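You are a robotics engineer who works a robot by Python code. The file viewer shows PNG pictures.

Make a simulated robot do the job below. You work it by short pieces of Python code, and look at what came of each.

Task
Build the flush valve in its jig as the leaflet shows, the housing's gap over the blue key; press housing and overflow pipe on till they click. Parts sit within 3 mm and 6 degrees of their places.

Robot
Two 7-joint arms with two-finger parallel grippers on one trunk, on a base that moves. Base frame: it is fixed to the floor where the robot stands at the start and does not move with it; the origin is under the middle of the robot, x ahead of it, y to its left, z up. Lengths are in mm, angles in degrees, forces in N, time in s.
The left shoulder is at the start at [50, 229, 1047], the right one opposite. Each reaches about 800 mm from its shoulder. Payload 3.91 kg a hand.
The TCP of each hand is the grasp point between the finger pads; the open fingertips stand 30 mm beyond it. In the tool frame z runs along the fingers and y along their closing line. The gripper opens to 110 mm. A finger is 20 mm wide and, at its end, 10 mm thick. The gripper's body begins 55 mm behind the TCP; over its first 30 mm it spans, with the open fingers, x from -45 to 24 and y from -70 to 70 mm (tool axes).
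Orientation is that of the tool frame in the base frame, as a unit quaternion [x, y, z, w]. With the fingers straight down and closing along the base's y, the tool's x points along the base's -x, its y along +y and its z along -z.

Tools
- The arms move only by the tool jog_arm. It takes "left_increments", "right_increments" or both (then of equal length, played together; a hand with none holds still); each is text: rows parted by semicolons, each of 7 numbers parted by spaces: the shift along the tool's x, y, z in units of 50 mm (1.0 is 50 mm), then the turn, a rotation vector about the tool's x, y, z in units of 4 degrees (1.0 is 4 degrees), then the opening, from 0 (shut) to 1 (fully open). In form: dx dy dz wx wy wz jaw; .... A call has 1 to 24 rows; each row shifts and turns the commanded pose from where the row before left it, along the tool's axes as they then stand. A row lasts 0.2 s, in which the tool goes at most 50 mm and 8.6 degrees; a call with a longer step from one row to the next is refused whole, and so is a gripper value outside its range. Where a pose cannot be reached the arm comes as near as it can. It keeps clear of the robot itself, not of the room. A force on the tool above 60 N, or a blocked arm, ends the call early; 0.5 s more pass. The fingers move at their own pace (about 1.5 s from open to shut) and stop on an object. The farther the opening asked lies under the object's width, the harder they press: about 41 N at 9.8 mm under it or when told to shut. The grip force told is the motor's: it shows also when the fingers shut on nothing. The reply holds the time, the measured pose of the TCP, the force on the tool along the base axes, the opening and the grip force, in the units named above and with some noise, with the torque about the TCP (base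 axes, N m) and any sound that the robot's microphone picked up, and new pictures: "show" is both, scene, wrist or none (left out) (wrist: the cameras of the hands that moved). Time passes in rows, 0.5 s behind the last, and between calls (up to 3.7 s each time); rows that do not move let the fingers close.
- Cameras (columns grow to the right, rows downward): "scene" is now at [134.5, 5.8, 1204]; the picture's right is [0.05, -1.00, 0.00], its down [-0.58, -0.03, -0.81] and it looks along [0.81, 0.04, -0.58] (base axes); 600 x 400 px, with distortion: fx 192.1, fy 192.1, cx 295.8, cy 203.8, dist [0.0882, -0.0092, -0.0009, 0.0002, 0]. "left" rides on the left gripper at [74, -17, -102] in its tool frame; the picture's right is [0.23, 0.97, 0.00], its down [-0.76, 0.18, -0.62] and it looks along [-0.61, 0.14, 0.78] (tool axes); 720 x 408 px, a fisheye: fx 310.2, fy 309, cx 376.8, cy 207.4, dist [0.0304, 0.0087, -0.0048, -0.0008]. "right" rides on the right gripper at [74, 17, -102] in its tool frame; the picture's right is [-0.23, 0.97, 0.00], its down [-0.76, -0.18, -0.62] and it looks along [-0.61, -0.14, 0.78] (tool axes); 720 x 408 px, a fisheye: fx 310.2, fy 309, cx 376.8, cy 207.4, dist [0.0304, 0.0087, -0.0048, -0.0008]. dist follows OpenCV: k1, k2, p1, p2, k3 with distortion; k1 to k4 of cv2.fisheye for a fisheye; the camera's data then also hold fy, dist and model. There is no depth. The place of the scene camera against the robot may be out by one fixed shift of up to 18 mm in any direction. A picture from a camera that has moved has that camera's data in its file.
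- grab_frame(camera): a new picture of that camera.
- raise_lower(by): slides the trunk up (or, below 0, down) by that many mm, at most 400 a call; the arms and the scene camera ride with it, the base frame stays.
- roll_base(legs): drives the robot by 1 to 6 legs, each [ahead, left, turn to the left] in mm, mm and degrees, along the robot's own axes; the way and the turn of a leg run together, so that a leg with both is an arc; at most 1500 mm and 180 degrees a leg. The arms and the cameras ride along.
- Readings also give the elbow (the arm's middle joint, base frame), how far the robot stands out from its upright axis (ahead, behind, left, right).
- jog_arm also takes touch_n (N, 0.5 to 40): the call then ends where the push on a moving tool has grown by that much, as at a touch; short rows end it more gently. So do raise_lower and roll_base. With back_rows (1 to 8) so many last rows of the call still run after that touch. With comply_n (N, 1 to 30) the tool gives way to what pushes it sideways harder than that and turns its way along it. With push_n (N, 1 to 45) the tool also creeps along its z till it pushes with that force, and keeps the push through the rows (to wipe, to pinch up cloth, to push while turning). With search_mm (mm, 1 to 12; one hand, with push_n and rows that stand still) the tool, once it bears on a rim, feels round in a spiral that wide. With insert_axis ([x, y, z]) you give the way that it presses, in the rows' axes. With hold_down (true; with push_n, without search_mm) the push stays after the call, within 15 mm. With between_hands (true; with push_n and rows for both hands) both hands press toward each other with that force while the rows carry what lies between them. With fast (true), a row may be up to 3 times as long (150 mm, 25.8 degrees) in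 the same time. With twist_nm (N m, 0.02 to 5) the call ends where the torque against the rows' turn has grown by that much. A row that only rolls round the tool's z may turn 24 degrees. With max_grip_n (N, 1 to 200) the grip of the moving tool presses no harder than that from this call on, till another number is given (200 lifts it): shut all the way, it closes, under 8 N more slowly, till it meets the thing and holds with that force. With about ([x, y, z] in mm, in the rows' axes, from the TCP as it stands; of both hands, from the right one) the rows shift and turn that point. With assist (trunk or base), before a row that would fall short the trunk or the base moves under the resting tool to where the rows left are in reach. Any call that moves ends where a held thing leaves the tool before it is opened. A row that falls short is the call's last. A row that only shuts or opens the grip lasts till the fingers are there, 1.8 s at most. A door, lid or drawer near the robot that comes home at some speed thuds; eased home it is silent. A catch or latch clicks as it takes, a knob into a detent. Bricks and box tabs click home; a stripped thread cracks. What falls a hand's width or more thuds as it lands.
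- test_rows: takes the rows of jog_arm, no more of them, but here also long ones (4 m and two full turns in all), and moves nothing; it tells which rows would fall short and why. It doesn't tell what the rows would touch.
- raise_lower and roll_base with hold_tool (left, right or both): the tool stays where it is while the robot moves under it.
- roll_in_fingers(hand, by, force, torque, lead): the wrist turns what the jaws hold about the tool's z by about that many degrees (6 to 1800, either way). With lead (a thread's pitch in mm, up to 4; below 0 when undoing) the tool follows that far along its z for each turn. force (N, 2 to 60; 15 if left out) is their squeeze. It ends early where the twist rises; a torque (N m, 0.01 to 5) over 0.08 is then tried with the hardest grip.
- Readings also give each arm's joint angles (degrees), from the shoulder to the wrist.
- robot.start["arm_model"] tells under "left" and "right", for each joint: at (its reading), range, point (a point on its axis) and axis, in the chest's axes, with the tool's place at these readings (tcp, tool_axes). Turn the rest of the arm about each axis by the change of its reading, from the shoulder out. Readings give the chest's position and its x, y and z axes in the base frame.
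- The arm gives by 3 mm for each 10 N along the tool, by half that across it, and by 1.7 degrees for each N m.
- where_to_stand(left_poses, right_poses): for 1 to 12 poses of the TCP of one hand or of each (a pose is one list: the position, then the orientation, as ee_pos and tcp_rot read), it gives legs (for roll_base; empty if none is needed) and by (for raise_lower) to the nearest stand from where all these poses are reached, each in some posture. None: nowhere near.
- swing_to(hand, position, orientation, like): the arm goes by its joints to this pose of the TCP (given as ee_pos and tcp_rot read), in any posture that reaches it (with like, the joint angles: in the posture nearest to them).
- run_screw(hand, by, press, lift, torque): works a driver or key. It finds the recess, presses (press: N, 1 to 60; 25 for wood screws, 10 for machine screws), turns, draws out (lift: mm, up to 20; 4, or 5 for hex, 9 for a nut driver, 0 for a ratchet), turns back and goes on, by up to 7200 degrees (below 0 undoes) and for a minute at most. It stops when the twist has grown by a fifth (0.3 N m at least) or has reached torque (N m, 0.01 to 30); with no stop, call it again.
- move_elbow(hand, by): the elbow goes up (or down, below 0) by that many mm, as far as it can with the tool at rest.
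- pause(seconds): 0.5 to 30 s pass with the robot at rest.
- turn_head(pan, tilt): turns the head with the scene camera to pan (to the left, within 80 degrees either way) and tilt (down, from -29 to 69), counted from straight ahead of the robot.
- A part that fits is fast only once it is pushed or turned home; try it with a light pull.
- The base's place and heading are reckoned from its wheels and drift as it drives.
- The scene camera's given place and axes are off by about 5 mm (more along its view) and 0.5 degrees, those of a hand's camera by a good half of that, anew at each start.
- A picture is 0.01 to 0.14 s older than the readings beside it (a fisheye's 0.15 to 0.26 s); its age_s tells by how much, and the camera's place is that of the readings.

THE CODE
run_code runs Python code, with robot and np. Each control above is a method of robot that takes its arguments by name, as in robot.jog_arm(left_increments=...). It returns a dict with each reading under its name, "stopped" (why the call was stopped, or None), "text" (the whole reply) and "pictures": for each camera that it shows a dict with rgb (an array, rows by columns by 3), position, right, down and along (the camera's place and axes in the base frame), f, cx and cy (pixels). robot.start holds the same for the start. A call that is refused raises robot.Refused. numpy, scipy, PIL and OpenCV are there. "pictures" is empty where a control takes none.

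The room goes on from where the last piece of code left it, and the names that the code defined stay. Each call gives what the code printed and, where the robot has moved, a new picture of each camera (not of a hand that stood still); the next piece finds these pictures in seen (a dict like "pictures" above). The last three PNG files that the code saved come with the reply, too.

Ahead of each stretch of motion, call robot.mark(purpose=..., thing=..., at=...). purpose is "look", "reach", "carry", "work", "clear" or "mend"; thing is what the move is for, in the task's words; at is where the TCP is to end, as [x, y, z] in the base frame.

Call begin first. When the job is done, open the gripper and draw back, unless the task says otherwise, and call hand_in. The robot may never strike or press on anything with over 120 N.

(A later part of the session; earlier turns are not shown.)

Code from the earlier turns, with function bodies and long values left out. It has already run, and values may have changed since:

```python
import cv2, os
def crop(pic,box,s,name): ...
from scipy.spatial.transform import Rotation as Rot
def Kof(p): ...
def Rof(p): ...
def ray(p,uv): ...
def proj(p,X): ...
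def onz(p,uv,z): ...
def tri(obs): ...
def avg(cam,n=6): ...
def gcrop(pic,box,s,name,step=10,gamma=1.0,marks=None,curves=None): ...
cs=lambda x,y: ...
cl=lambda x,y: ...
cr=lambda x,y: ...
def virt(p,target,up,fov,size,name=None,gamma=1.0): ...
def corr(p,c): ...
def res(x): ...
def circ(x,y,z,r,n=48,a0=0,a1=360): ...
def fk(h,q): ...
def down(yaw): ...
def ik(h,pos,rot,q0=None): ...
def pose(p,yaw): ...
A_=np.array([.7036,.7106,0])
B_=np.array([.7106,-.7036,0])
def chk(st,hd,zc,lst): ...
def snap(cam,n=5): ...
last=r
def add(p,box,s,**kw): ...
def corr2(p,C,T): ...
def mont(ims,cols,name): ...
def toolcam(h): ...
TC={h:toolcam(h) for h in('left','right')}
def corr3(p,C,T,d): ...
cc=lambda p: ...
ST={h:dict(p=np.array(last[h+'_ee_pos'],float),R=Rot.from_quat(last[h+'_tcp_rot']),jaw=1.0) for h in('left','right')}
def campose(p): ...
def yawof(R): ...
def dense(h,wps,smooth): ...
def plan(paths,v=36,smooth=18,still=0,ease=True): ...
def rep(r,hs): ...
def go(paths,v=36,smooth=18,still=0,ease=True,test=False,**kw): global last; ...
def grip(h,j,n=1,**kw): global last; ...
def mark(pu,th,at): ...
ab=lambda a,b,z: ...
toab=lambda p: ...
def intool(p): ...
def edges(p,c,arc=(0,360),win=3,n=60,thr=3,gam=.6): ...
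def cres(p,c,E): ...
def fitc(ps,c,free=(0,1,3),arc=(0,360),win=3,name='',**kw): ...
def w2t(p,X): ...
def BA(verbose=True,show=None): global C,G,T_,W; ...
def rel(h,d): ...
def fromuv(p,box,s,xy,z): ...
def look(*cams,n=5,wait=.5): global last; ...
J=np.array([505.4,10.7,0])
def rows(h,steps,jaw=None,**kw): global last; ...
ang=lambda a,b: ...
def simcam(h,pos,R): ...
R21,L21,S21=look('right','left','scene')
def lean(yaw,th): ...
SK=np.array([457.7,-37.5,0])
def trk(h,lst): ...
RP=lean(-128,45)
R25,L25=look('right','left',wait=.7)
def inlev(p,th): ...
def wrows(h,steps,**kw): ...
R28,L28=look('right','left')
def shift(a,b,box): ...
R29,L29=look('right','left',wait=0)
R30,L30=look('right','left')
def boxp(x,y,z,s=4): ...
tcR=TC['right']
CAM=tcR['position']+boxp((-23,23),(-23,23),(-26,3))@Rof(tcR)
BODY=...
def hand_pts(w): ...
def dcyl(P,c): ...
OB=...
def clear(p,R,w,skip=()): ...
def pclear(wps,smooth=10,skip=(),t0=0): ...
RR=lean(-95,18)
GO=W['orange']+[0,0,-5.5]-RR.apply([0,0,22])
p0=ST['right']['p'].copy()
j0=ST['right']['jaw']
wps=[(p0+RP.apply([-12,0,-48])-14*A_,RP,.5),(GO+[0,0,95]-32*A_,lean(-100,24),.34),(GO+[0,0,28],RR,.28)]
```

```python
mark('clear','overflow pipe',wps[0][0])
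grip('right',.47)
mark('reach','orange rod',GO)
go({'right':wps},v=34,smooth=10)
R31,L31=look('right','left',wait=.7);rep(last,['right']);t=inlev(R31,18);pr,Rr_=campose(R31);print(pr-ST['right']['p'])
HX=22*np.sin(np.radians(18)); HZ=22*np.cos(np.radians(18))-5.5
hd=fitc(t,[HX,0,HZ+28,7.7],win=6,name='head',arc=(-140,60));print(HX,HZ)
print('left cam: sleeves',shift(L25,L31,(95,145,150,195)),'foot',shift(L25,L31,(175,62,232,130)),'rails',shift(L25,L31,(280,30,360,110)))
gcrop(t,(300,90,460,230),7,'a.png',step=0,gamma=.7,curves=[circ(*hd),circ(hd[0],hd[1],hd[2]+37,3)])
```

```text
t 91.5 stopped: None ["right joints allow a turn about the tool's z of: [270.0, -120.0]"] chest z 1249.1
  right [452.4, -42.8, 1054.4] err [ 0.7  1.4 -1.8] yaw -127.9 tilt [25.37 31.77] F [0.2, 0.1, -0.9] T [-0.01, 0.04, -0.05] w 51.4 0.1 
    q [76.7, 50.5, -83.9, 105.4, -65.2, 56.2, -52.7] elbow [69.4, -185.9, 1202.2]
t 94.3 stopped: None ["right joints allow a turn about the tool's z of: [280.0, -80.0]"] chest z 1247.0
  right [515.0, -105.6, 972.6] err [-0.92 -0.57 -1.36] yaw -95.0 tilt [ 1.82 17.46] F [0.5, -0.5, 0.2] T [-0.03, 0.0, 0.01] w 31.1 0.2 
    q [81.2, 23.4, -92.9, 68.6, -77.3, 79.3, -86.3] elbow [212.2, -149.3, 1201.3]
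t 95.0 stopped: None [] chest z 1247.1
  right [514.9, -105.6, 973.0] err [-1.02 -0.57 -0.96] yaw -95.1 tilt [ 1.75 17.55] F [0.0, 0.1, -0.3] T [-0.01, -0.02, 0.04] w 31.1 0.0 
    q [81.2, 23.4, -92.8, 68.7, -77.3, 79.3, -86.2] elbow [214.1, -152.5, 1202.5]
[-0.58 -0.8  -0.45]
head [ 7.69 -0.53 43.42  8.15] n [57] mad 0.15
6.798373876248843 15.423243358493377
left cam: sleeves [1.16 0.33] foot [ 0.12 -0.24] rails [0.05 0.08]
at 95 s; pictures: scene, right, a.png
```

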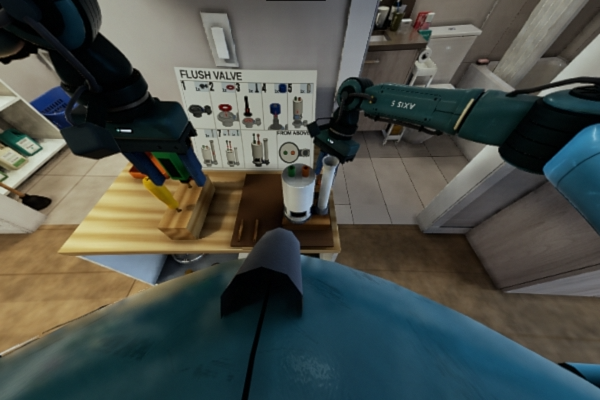

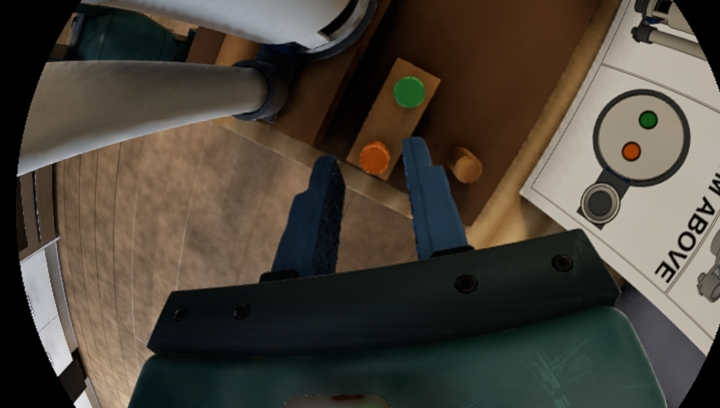

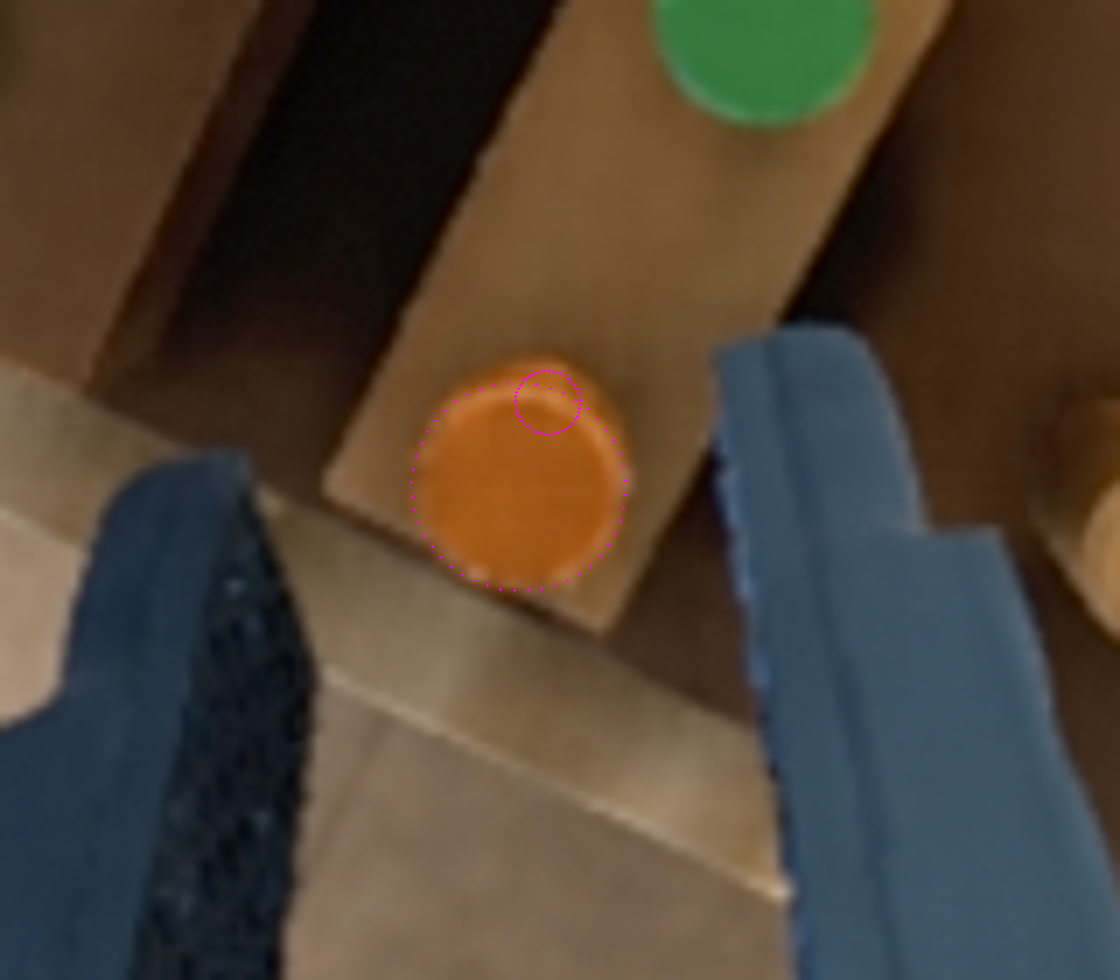

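```python
D=down(-95)
go({'right':[(GO+D.apply([.4,-.3,-.5]),RR,.24)]},v=13)
R32=look('right',n=3);t=inlev(R32,18)
hd=fitc(t,[HX,0,HZ,8.1],win=5,name='head',arc=(-170,60))
assert len(edges(t,hd,(-170,60),1.4))>45 and abs(hd[0]-HX)<2.5 and abs(hd[1])<1.5
grip('right',0.0,max_grip_n=25); assert 12<last['right_gripper_width']<18
R33=look('right',n=3,wait=0)
p0=ST['right']['p'].copy()
OS=ab(-16,0,1062.5); TO=OS+[0,0,72+HZ]-D.apply([HX,0,0])
wps=[(p0+[0,0,75],None),(p0+[0,0,195]-15*B_,None),(TO+[0,0,17]+26*B_,None)]
pclear(wps,12,skip=('orange',))
mark('carry','orange rod',TO-[0,0,25])
go({'right':wps},v=30,smooth=12)
R34,L34,S34=look('right','left','scene',wait=.7);rep(last,['right']);t=inlev(R34,18);pr,Rr_=campose(R34);print(pr-ST['right']['p'])
hd=fitc(t,hd,win=4,name='head',arc=(120,220),free=(0,1))
gcrop(t,(290,70,430,210),8,'a.png',step=10,gamma=.7,curves=[circ(*hd),circ(hd[0],hd[1],hd[2]+68,3,24)])
H_=pr+D.apply(hd[:3])
gcrop(cc(L34),(20,140,170,290),7,'b.png',step=10,gamma=.7,marks=[H_,H_-[0,0,68],OS,ab(16,0,1062.5)])
```

```text
t 96.1 stopped: None ["right joints allow a turn about the tool's z of: [280.0, -80.0]"] chest z 1247.1
  right [515.8, -104.1, 945.5] err [ 0.14  0.5  -0.96] yaw -95.1 tilt [ 1.75 17.55] F [1.1, -0.6, -0.3] T [0.01, -0.01, -0.01] w 27.5 0.1 
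    q [78.5, 22.5, -93.6, 66.8, -78.5, 77.0, -87.6] elbow [216.8, -147.5, 1186.1]
head [ 6.13 -0.15 15.42  8.01] n [57] mad 0.19
t 97.6 stopped: None ["right joints allow a turn about the tool's z of: [280.0, -80.0]"] chest z 1247.1
  right [515.8, -104.2, 946.0] err [ 0.14  0.4  -0.46] yaw -95.1 tilt [ 1.75 17.55] F [-0.8, -0.1, -1.1] T [-0.01, 0.0, -0.02] w 14.7 21.5 
    q [78.6, 22.5, -93.6, 66.9, -78.5, 77.0, -87.5] elbow [215.0, -150.0, 1187.9]
[(12.1, 0.03, 'fingers-green'), (20.8, 0.0, 'cam-housing'), (34.2, 0.62, 'fingers-funnel'), (36.1, 0.0, 'fingers-peg'), (37.3, 0.0, 'cam-os'), (37.9, 0.28, 'body-funnel')]
t 100.2 stopped: None ["right joints allow a turn about the tool's z of: [270.0, -110.0]"] chest z 1249.0
  right [512.1, -25.0, 1166.0] err [ 0.07  0.74 -0.92] yaw -95.2 tilt [ 1.67 17.48] F [-0.8, 0.0, 0.2] T [0.03, 0.0, 0.02] w 14.7 21.2 
    q [98.6, 22.5, -84.7, 82.8, -66.7, 92.2, -66.1] elbow [216.5, -150.1, 1297.0]
t 100.9 stopped: None [] chest z 1249.0
  right [511.8, -26.1, 1165.0] err [-0.23 -0.36 -1.92] yaw -95.1 tilt [ 1.75 17.55] F [0.9, -0.2, -0.5] T [0.0, -0.04, 0.0] w 14.7 21.5 
    q [98.5, 22.7, -84.7, 82.9, -66.7, 92.3, -66.2] elbow [215.8, -151.2, 1294.3]
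[-1.12 -1.24 -1.09]
head [ 6.58  0.4  15.42  8.01] n [48] mad 0.16
at 101 s; pictures: scene, right, a.png, b.png
```

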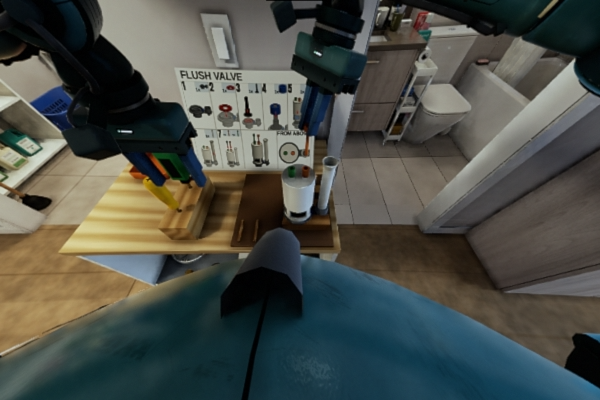

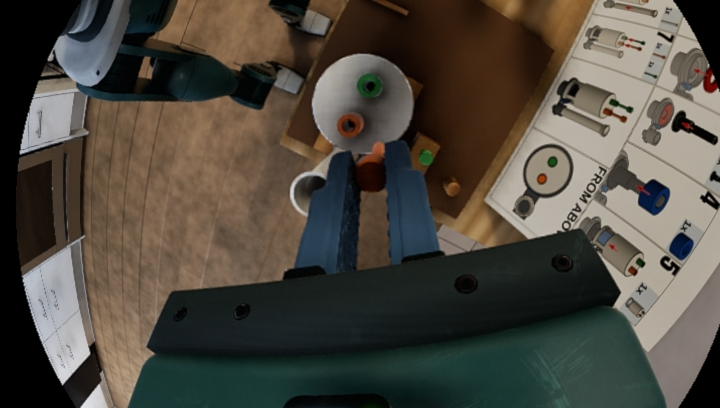

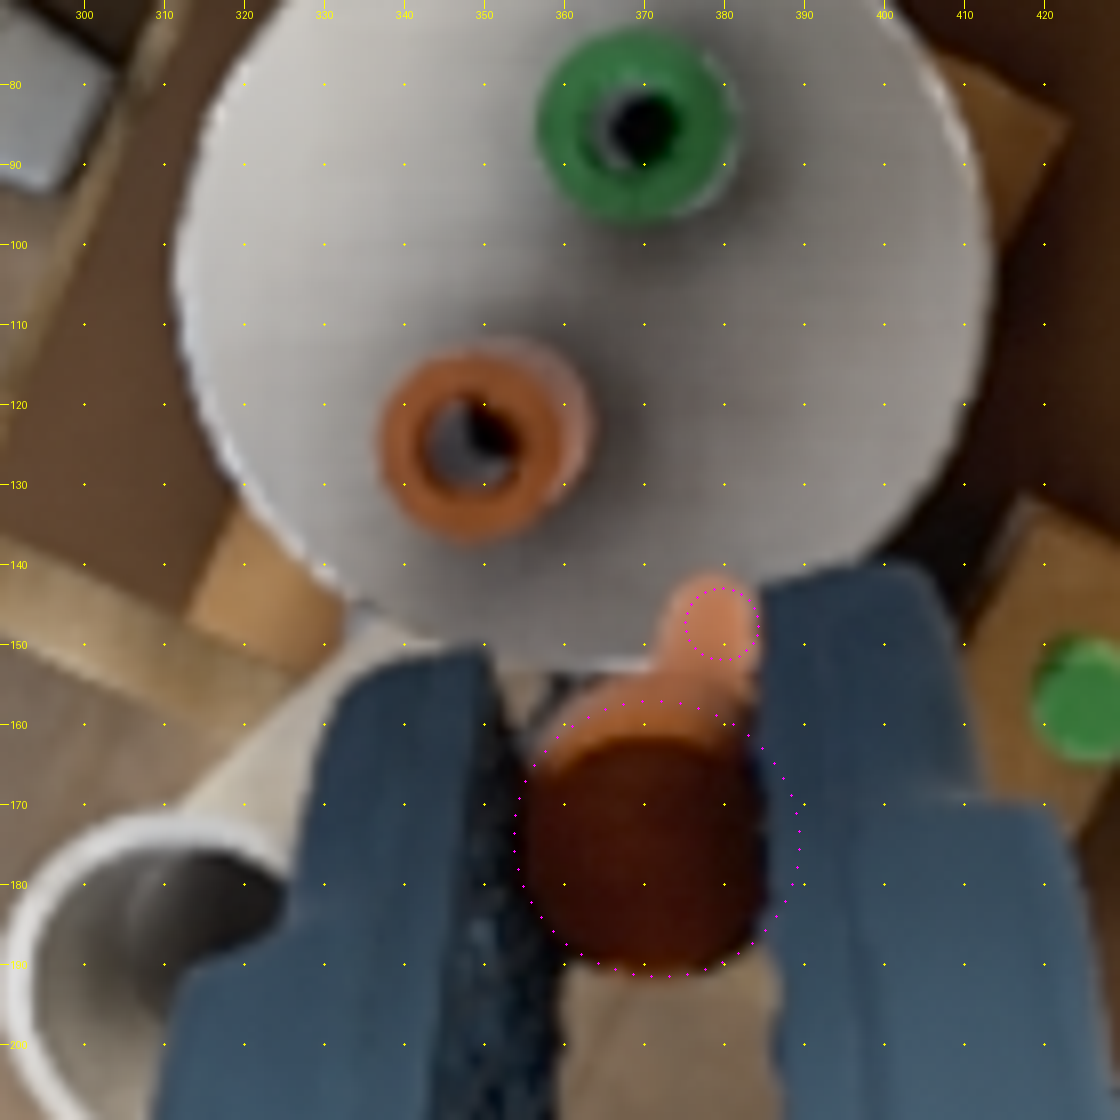

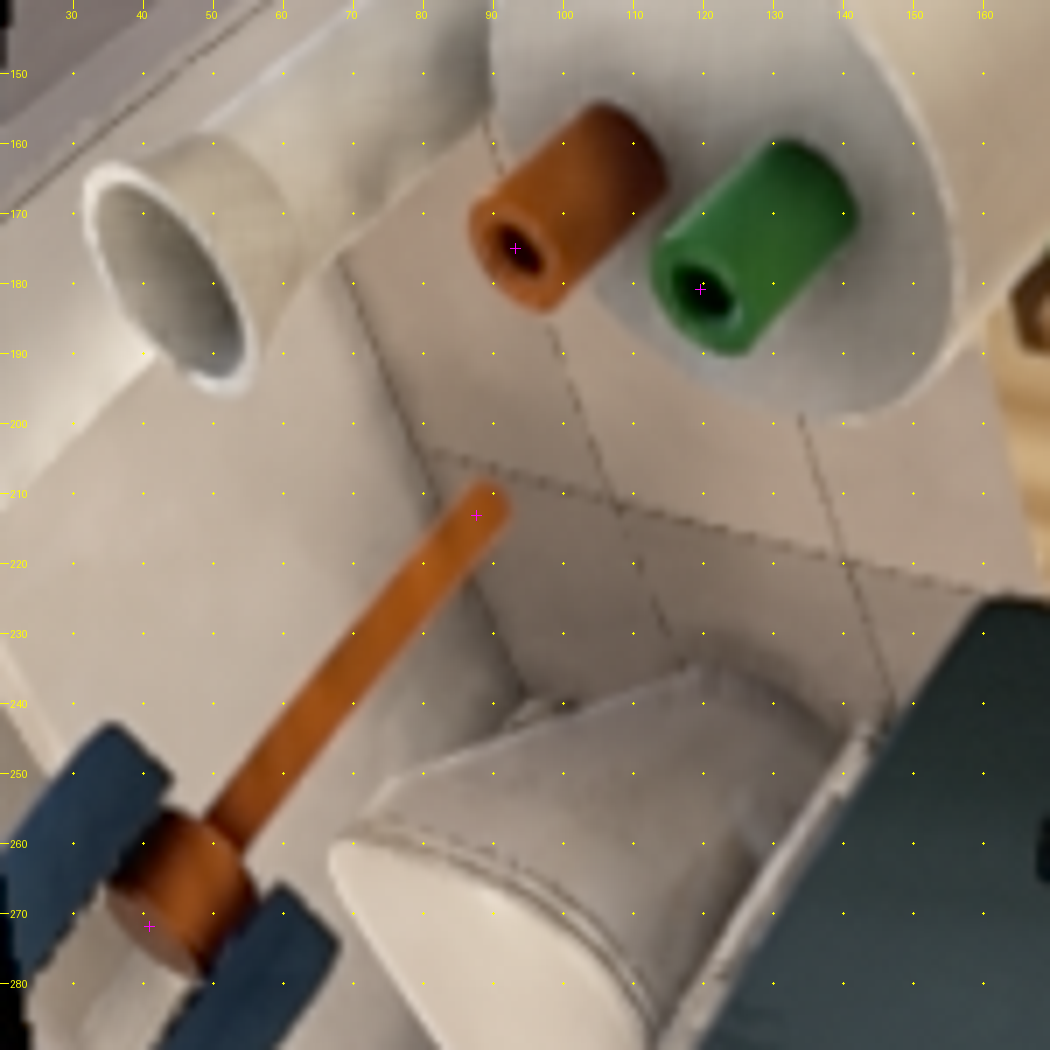

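```python
tip=fitc(t,[*onz(t,(378.6,146),84),3.1],win=2,arc=(-70,60),free=(0,1),name='tip')
o=fitc(t,[*onz(t,(348.3,125.2),102.8),8.5],win=2,arc=(120,330),name='o')
g=fitc(t,[*onz(t,(368.7,85.5),102.8),8.5],win=2,arc=(150,380),name='g')
dOG=(g-o)[:2];print(dOG,np.linalg.norm(dOG))
mv=D.apply([o[0]-tip[0]+.1,o[1]-tip[1],102.8-84.5-6]);print(mv)
go({'right':[(ST['right']['p']+mv,None)]},v=9)
R35,L35=look('right','left',wait=.7);rep(last,['right']);t=inlev(R35,18)
g=fitc(t,[tip[0]+dOG[0],tip[1]+dOG[1],90.5,8.5],win=4,name='g')
o=fitc(t,[g[0]-dOG[0],g[1]-dOG[1],90.5,8.5],win=2,arc=(-110,-30),free=(0,1),name='o')
gcrop(t,(345,85,425,175),11,'a.png',step=0,gamma=.7,curves=[circ(*g),circ(*(g[:2]-dOG),90.5,8.5),circ(*tip,24)])
gcrop(cc(L35),(65,150,135,215),12,'b.png',step=10,gamma=.7,curves=[np.array([OS+[0,0,z] for z in np.arange(-22,40,2)])])
```

```text
tip [ 7.76 -0.51 84.    3.1 ] n [60] mad 0.18
o [ 24.   -19.6  102.8    8.54] n [59] mad 0.13
g [ 48.64   0.99 102.8    8.57] n [59] mad 0.19
[24.64 20.59] 32.10967733619374
[-17.59  17.94 -12.3 ]
t 102.3 stopped: None ["right joints allow a turn about the tool's z of: [270.0, -110.0]"] chest z 1249.0
  right [494.3, -8.1, 1153.2] err [-0.13 -0.31 -1.42] yaw -95.1 tilt [ 1.84 17.63] F [0.2, 0.4, 0.1] T [-0.03, 0.03, -0.04] w 14.7 21.7 
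    q [97.4, 25.3, -84.8, 90.5, -67.4, 89.7, -61.9] elbow [206.2, -158.8, 1287.7]
t 103.0 stopped: None [] chest z 1249.0
  right [494.4, -8.1, 1153.3] err [-0.03 -0.31 -1.32] yaw -95.1 tilt [ 1.75 17.55] F [1.0, 0.4, -0.6] T [-0.02, -0.01, -0.03] w 14.7 21.9 
    q [97.4, 25.3, -84.8, 90.5, -67.3, 89.7, -61.9] elbow [204.6, -154.8, 1288.1]
g [32.37 20.43 90.5   8.43] n [60] mad 0.20
o [ 7.22 -0.18 90.5   8.5 ] n [60] mad 0.12
at 103 s; pictures: scene, right, a.png, b.png
```

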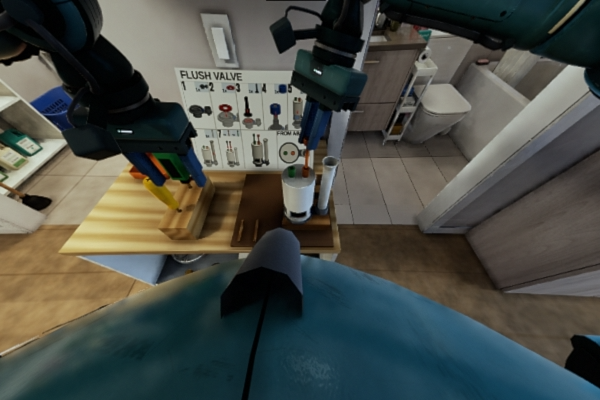

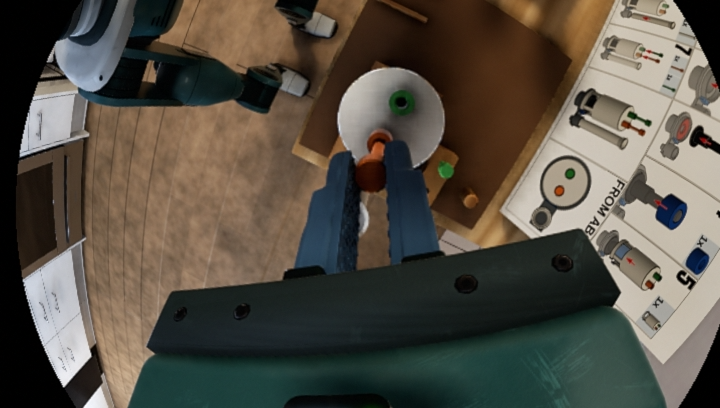

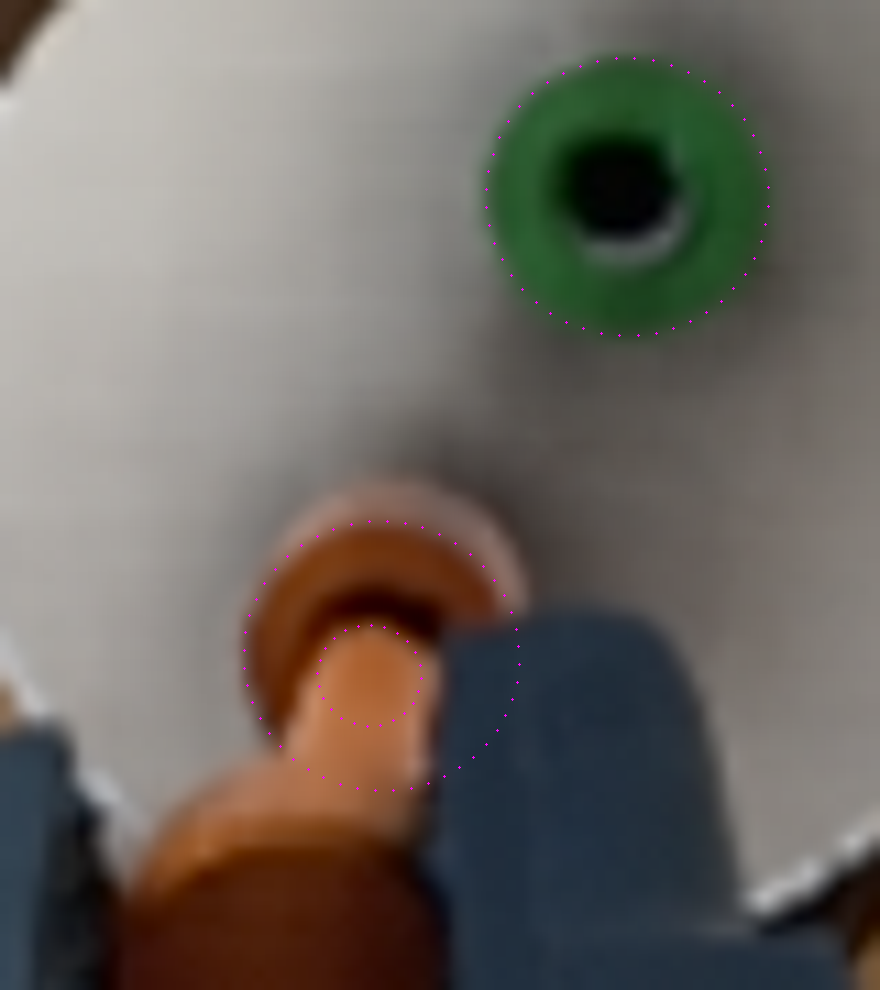

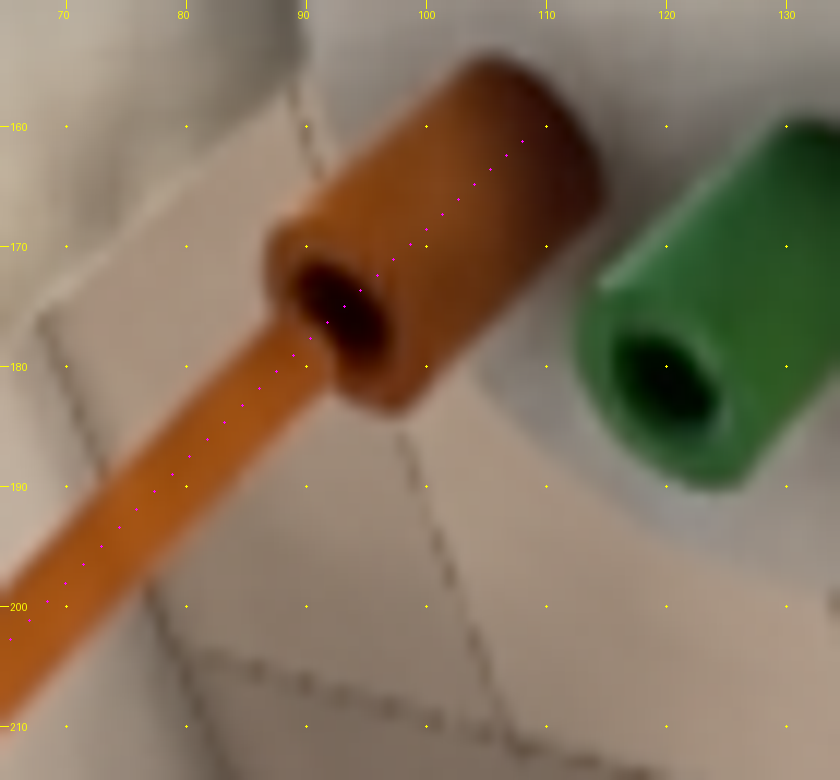

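```python
z0=last['right_ee_pos'][2]; pb4=ST['right']['p'].copy()
wrows('right',[D.apply([-.2,.2,1.8])]+[(0,0,-1.8)]*4+[(0,0,-2.5)]*6+[(0,0,-1.4)]*9,touch_n=3)
R36,L36=look('right','left');rep(last,['right']);t=inlev(R36,18);print('went',z0-last['right_ee_pos'][2])
hd2=fitc(t,hd,win=4,name='head',arc=(120,220),free=(0,1))
gcrop(t,(335,85,445,205),8,'a.png',step=0,gamma=.7)
gcrop(cc(L36),(25,140,155,260),8,'b.png',step=10,gamma=.7,curves=[np.array([OS+[0,0,z] for z in np.arange(-22,50,2)])])
```

```text
t 106.4 stopped: stopped in row 15 (right hand): the force on the tool changed by as much as was asked; the commanded pose now lies on the row's line, as far along as the tool got ["right joints allow a turn about the tool's z of: [270.0, -110.0]", "stopped in row 15 (right hand): the force on the tool changed by as much as was asked; the commanded pose now lies on the row's line, as far along as the tool got"] chest z 1249.0
  right [494.3, -8.6, 1127.4] err [-0.31 -0.59  9.38] yaw -95.2 tilt [ 1.85 17.61] F [0.1, 1.1, -0.2] T [0.04, -0.01, 0.02] w 14.7 21.0 
    q [95.0, 25.6, -86.0, 91.4, -69.5, 87.5, -62.3] elbow [203.9, -159.9, 1274.9]
t 106.9 stopped: None [] chest z 1249.0
  right [494.7, -7.7, 1126.7] err [ 0.4  0.9 -0.7] yaw -95.2 tilt [ 1.68 17.47] F [0.1, 0.8, 1.0] T [-0.01, 0.03, -0.02] w 14.7 21.0 
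    q [95.0, 25.5, -86.0, 91.2, -69.5, 87.6, -62.4] elbow [204.8, -157.9, 1276.9]
went 26.59999999999991
head [ 6.47  0.12 15.42  8.01] n [54] mad 0.19
at 107 s; pictures: scene, right, a.png, b.png
```

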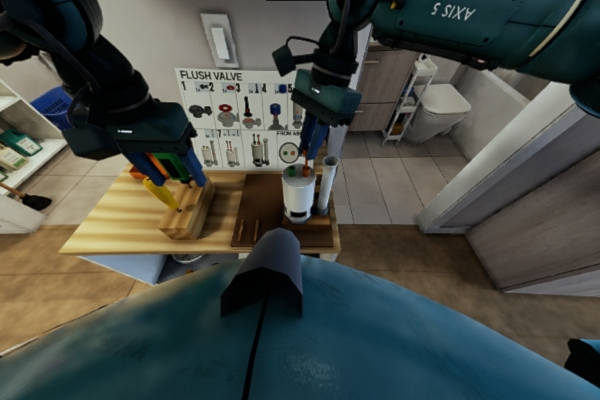

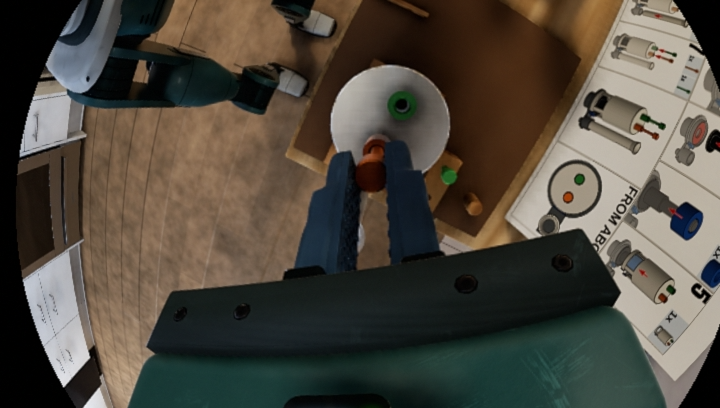

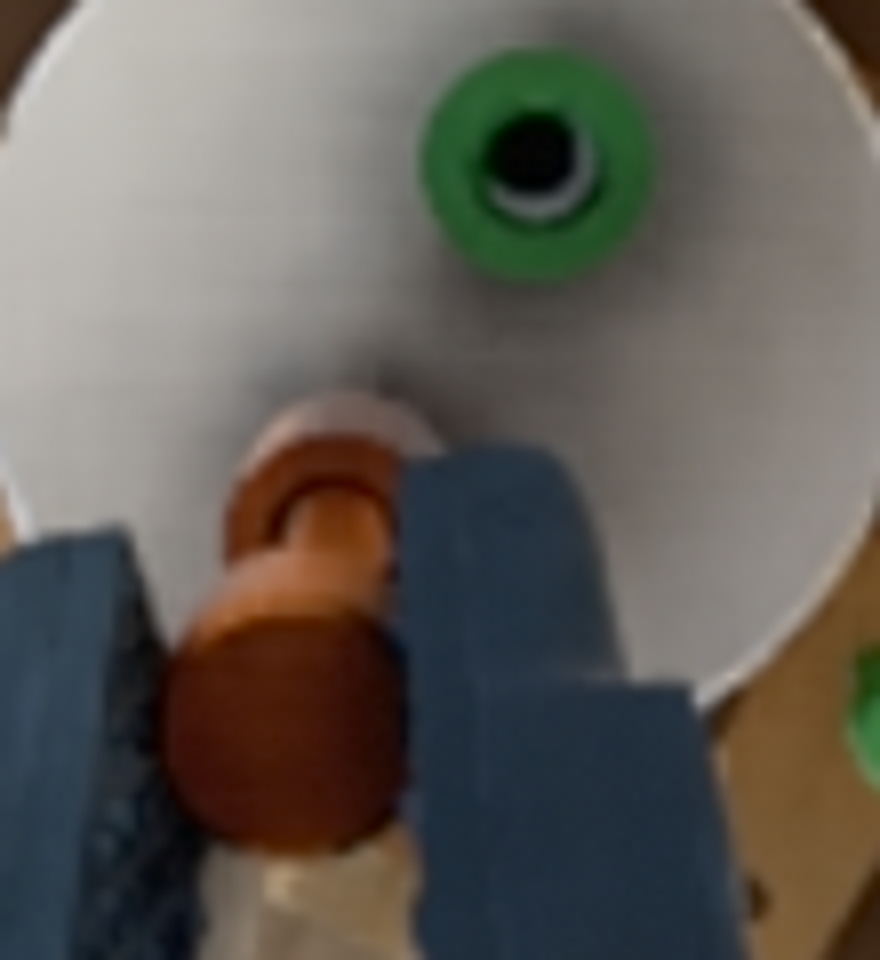

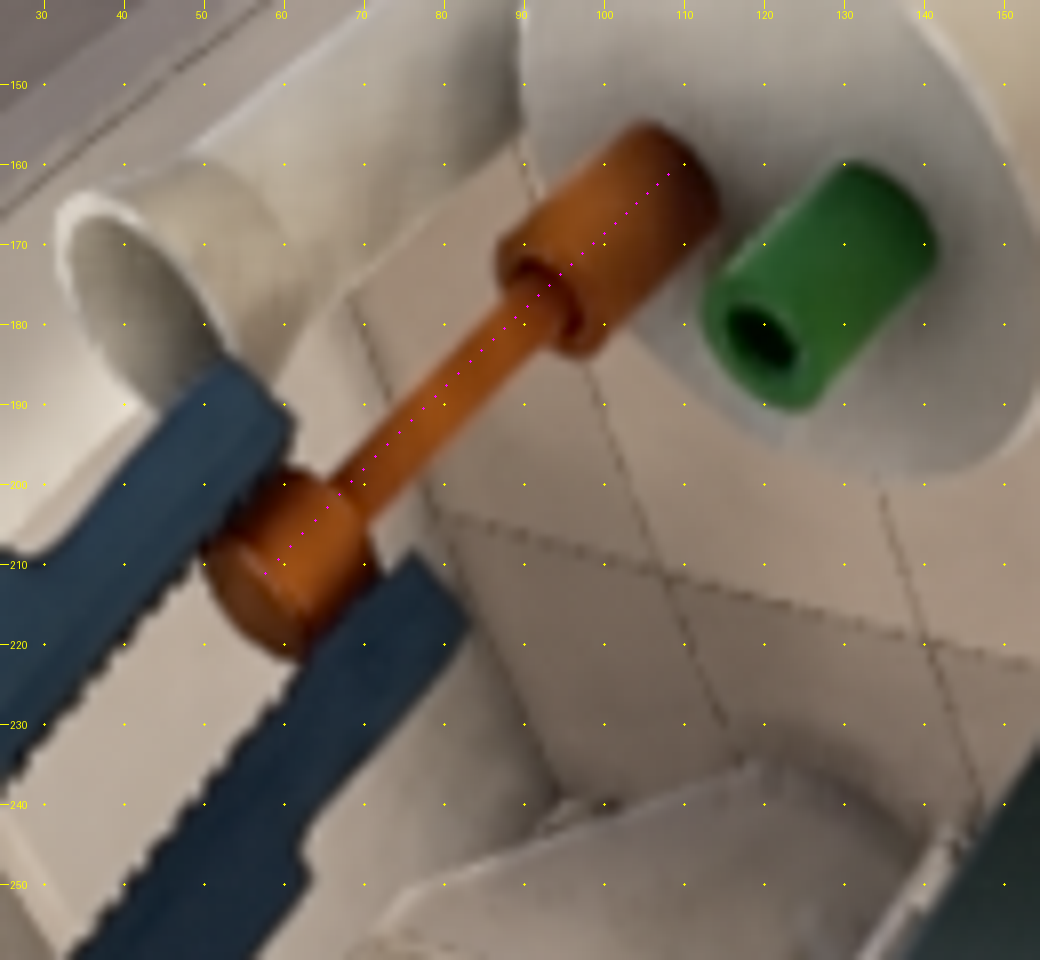

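```python
OB['orange']=(*OS[:2],8.5,1060,1113)
ST['right']['p']=np.array([494.6,-8.0,1127.6]);ST['right']['R']=lean(-95.1,18)
p0=ST['right']['p'].copy(); ST['right']['jaw']=.27
GG=W['green']+[0,0,-5.5]-RR.apply([0,0,22])
wps=[(p0+[0,0,32]+3*B_,None,.28),(GG+[0,0,205]+10*B_,RR,.28),(GG+[0,0,100]+8*B_,RR,.28),(GG+[0,0,28],RR,.28)]
pclear(wps,9);print(sorted([(round(float(v),1),n_) for n_,v in clear(GG,RR,30,('green',)).items()])[:4])
out,_=plan({'right':wps},v=34,smooth=9);tx=robot.test_rows(**out)['text'];assert 'every row' in tx
assert min(clear(GG,RR,30,('green',)).values())>10
mark('clear','orange rod',wps[0][0])
grip('right',.27)
mark('reach','green rod',GG)
go({'right':wps},v=34,smooth=9)
R37,L37=look('right','left',wait=.7);rep(last,['right']);t=inlev(R37,18)
hd=fitc(t,[HX,0,HZ+28,8],win=6,name='head',arc=(-170,60))
gcrop(t,(300,90,460,230),6,'a.png',step=0,gamma=.7,curves=[circ(*hd),circ(hd[0],hd[1],hd[2]+37,3)])
gcrop(cc(L37),(25,140,155,260),7,'b.png',step=10,gamma=.7,curves=[np.array([OS+[0,0,z] for z in np.arange(-22,50,2)])])
v=virt(cc(R21),ab(140,240,915),[0,0,1],32,900,'c.png')
```

```text
[(4.4, 0.05, 'fingers-orange'), (13.8, 0.97, 'body-funnel'), (14.8, 1.0, 'fingers-green'), (18.2, 1.0, 'body-pipe'), (20.6, 0.0, 'fingers-funnel'), (24.9, 0.0, 'fingers-pipe')]
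[(18.2, 'body-pipe'), (18.2, 'cam-housing'), (22.4, 'body-funnel'), (28.4, 'fingers-housing')]
t 107.5 stopped: None ["right joints allow a turn about the tool's z of: [270.0, -110.0]"] chest z 1249.0
  right [494.7, -7.7, 1126.7] err [ 0.1  0.3 -0.9] yaw -95.2 tilt [ 1.68 17.47] F [0.1, 0.9, 1.1] T [0.02, -0.01, 0.01] w 29.3 0.0 
    q [95.0, 25.5, -86.0, 91.2, -69.5, 87.7, -62.4] elbow [204.8, -157.9, 1276.9]
t 110.2 stopped: None ["right joints allow a turn about the tool's z of: [260.0, -80.0]"] chest z 1249.0
  right [543.8, -78.0, 973.7] err [-0.42 -1.16 -0.77] yaw -95.2 tilt [ 1.68 17.47] F [0.5, -0.4, -0.4] T [0.01, 0.03, 0.04] w 29.3 0.0 
    q [80.1, 17.6, -90.9, 65.1, -79.0, 80.0, -83.7] elbow [241.8, -133.0, 1199.1]
t 110.9 stopped: None [] chest z 1249.0
  right [543.7, -78.0, 973.7] err [-0.52 -1.16 -0.77] yaw -95.2 tilt [ 1.68 17.47] F [-0.4, 0.1, 0.5] T [-0.03, 0.0, 0.01] w 29.3 0.1 
    q [80.1, 17.6, -90.9, 65.1, -79.0, 80.0, -83.7] elbow [241.7, -138.1, 1195.2]
head [ 8.87 -0.99 43.42  7.06] n [51] mad 0.42
at 111 s; pictures: scene, right, a.png, b.png, c.png
```

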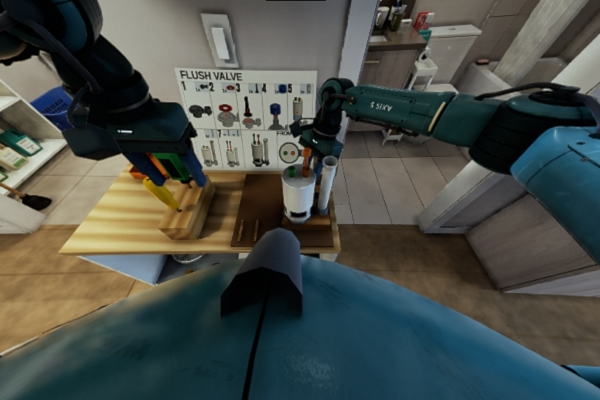

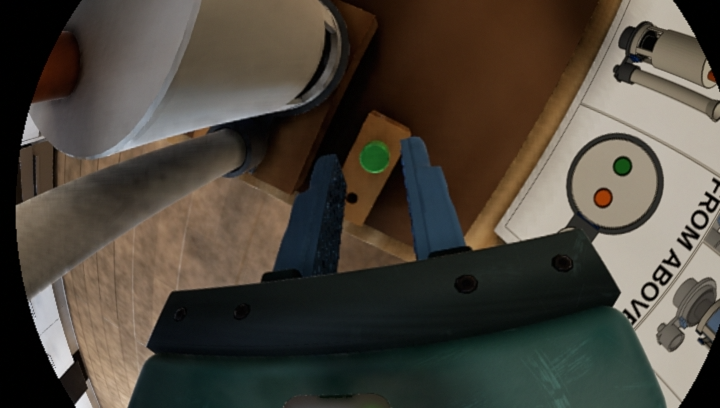

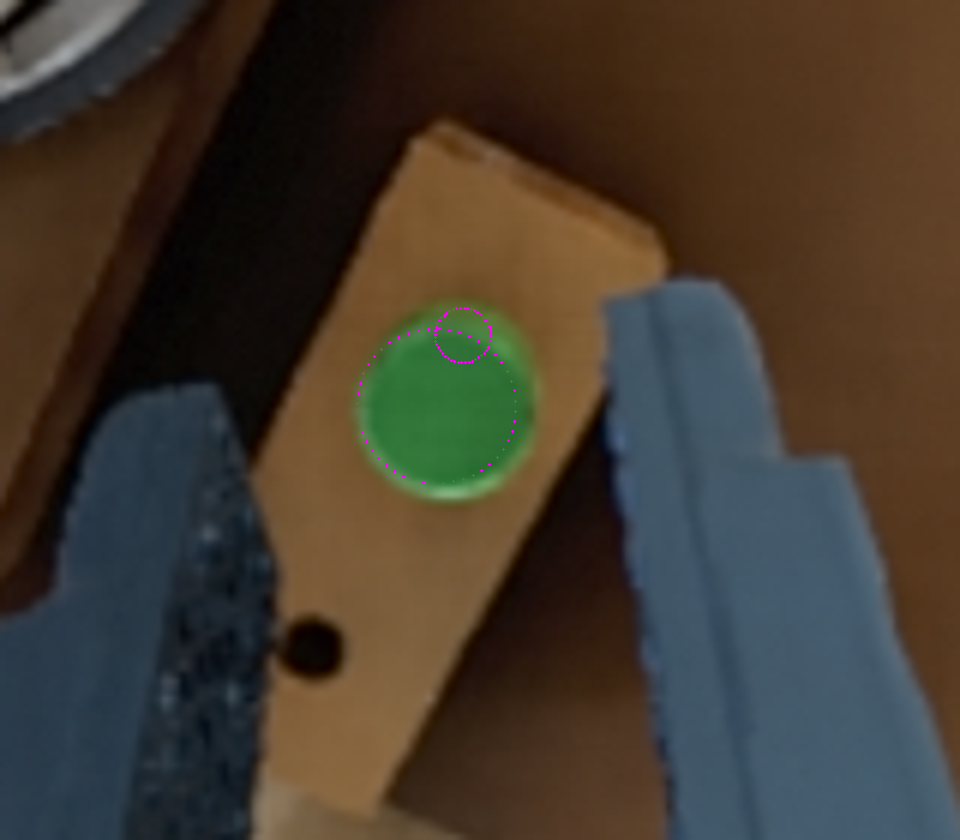

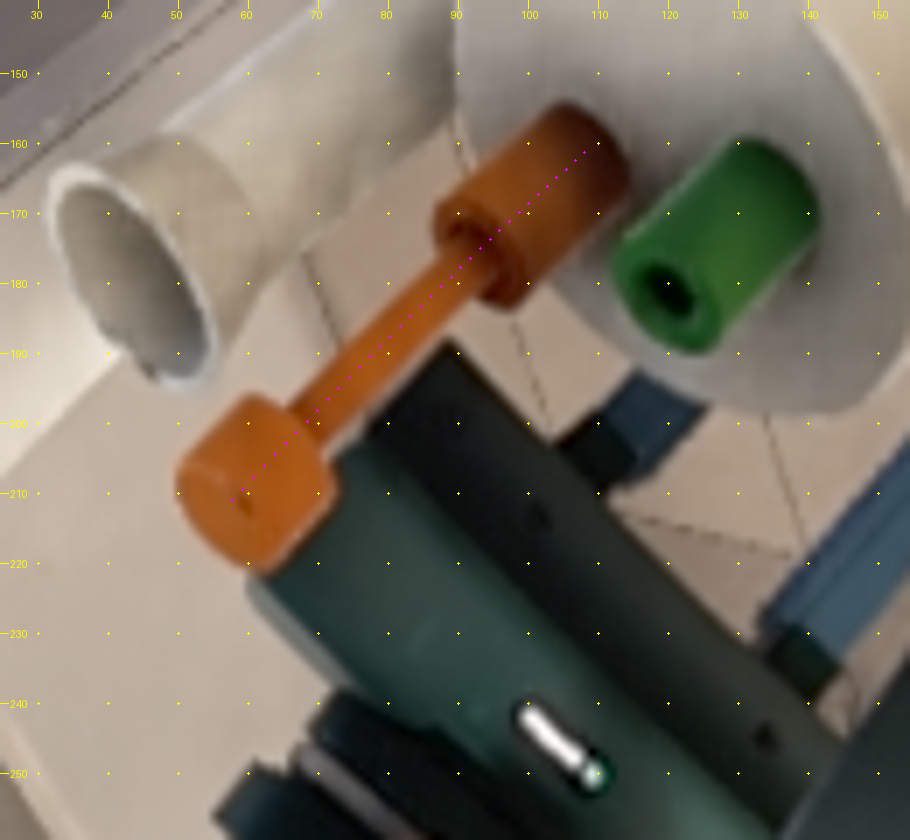

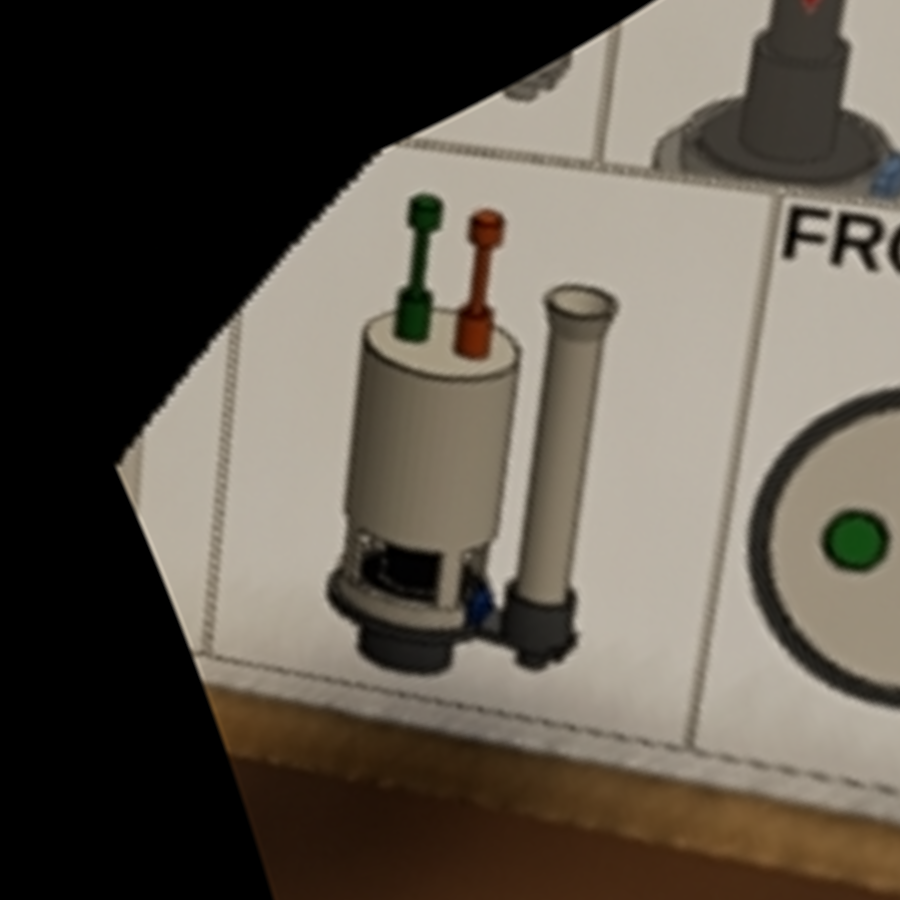

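```python
print(fromuv(t,(300,90),6,(447,414),HZ+28))
go({'right':[(GG+D.apply([.3,-.1,-.5]),RR,.23)]},v=13)
R38=look('right',n=3);t=inlev(R38,18)
im=R38['rgbf'];m=((im[...,1]>im[...,0]*1.25)&(im[...,1]>im[...,2]*1.15));m[:150]=0;m[200:]=0;m[:,:345]=0;m[:,398:]=0
vv,uu=np.nonzero(m);c=onz(t,(uu.mean(),vv.mean()),HZ+6);print(len(uu),c)
assert len(uu)>600 and abs(c[0]-HX)<2.5 and abs(c[1])<1.5
grip('right',0.0); assert 12<last['right_gripper_width']<18
p0=ST['right']['p'].copy()
GS=ab(16,0,1062.5); TG=GS+[0,0,72+HZ]-D.apply([HX,0,0])
wps=[(p0+[0,0,75],None),(p0+[0,0,195]-8*B_+8*A_,None),(TG+[0,0,17]+24*B_,None)]
pclear(wps,12,skip=('green',))
mark('carry','green rod',TG-[0,0,23])
go({'right':wps},v=30,smooth=12)
R39,L39=look('right','left',wait=.7);rep(last,['right']);t=inlev(R39,18);pr,Rr_=campose(R39);print(pr-ST['right']['p'])
hd=fitc(t,[HX,0,HZ,8],win=4,name='head',arc=(120,220),free=(0,1))
gcrop(t,(300,80,430,210),8,'a.png',step=10,gamma=.7,curves=[circ(*hd),circ(hd[0],hd[1],hd[2]+68,3,24)])
H_=pr+D.apply(hd[:3])
gcrop(cc(L39),(30,150,180,310),6,'b.png',step=10,gamma=.7,marks=[H_,H_-[0,0,68],OS,GS])
```

```text
[ 8.04 -0.2  43.42]
t 111.9 stopped: None ["right joints allow a turn about the tool's z of: [260.0, -80.0]"] chest z 1249.0
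  right [544.6, -77.7, 947.4] err [ 0.45 -1.17  0.43] yaw -95.2 tilt [ 1.68 17.63] F [0.2, 0.0, -1.2] T [0.01, 0.02, -0.01] w 26.7 0.1 
    q [77.6, 16.4, -91.7, 62.7, -80.1, 77.8, -85.4] elbow [242.6, -132.1, 1180.9]
1051 [ 7.64 -1.26 21.42]
t 113.6 stopped: None ["right joints allow a turn about the tool's z of: [260.0, -80.0]"] chest z 1249.0
  right [544.7, -77.6, 947.6] err [ 0.55 -1.07  0.63] yaw -95.3 tilt [ 1.78 17.55] F [-0.1, 0.5, 0.0] T [0.0, 0.01, 0.0] w 14.4 23.9 
    q [77.6, 16.4, -91.7, 62.8, -80.2, 77.8, -85.3] elbow [242.6, -132.1, 1180.9]
[(12.7, 0.15, 'body-funnel'), (17.9, 0.15, 'body-pipe'), (18.5, 0.0, 'cam-housing'), (24.8, 0.97, 'fingers-orange'), (26.8, 0.46, 'fingers-housing'), (37.4, 0.0, 'cam-gs')]
t 116.2 stopped: None ["right joints allow a turn about the tool's z of: [270.0, -110.0]"] chest z 1248.9
  right [532.7, -0.1, 1166.5] err [-0.42  1.49 -0.42] yaw -95.3 tilt [ 1.78 17.55] F [0.4, 0.1, 0.6] T [-0.02, 0.04, -0.02] w 14.4 23.9 
    q [98.2, 17.5, -84.0, 80.0, -67.4, 91.8, -64.0] elbow [240.7, -137.3, 1294.2]
t 116.9 stopped: None [] chest z 1248.9
  right [532.5, -0.4, 1166.5] err [-0.62  1.19 -0.42] yaw -95.2 tilt [ 1.69 17.62] F [0.4, 0.4, -1.1] T [0.01, 0.01, 0.01] w 14.4 23.9 
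    q [98.2, 17.5, -84.0, 80.0, -67.4, 91.9, -64.0] elbow [240.7, -137.3, 1294.2]
[-0.7   0.86 -0.77]
head [ 8.45  0.79 15.42  8.  ] n [25] mad 0.41
at 117 s; pictures: scene, right, a.png, b.png
```

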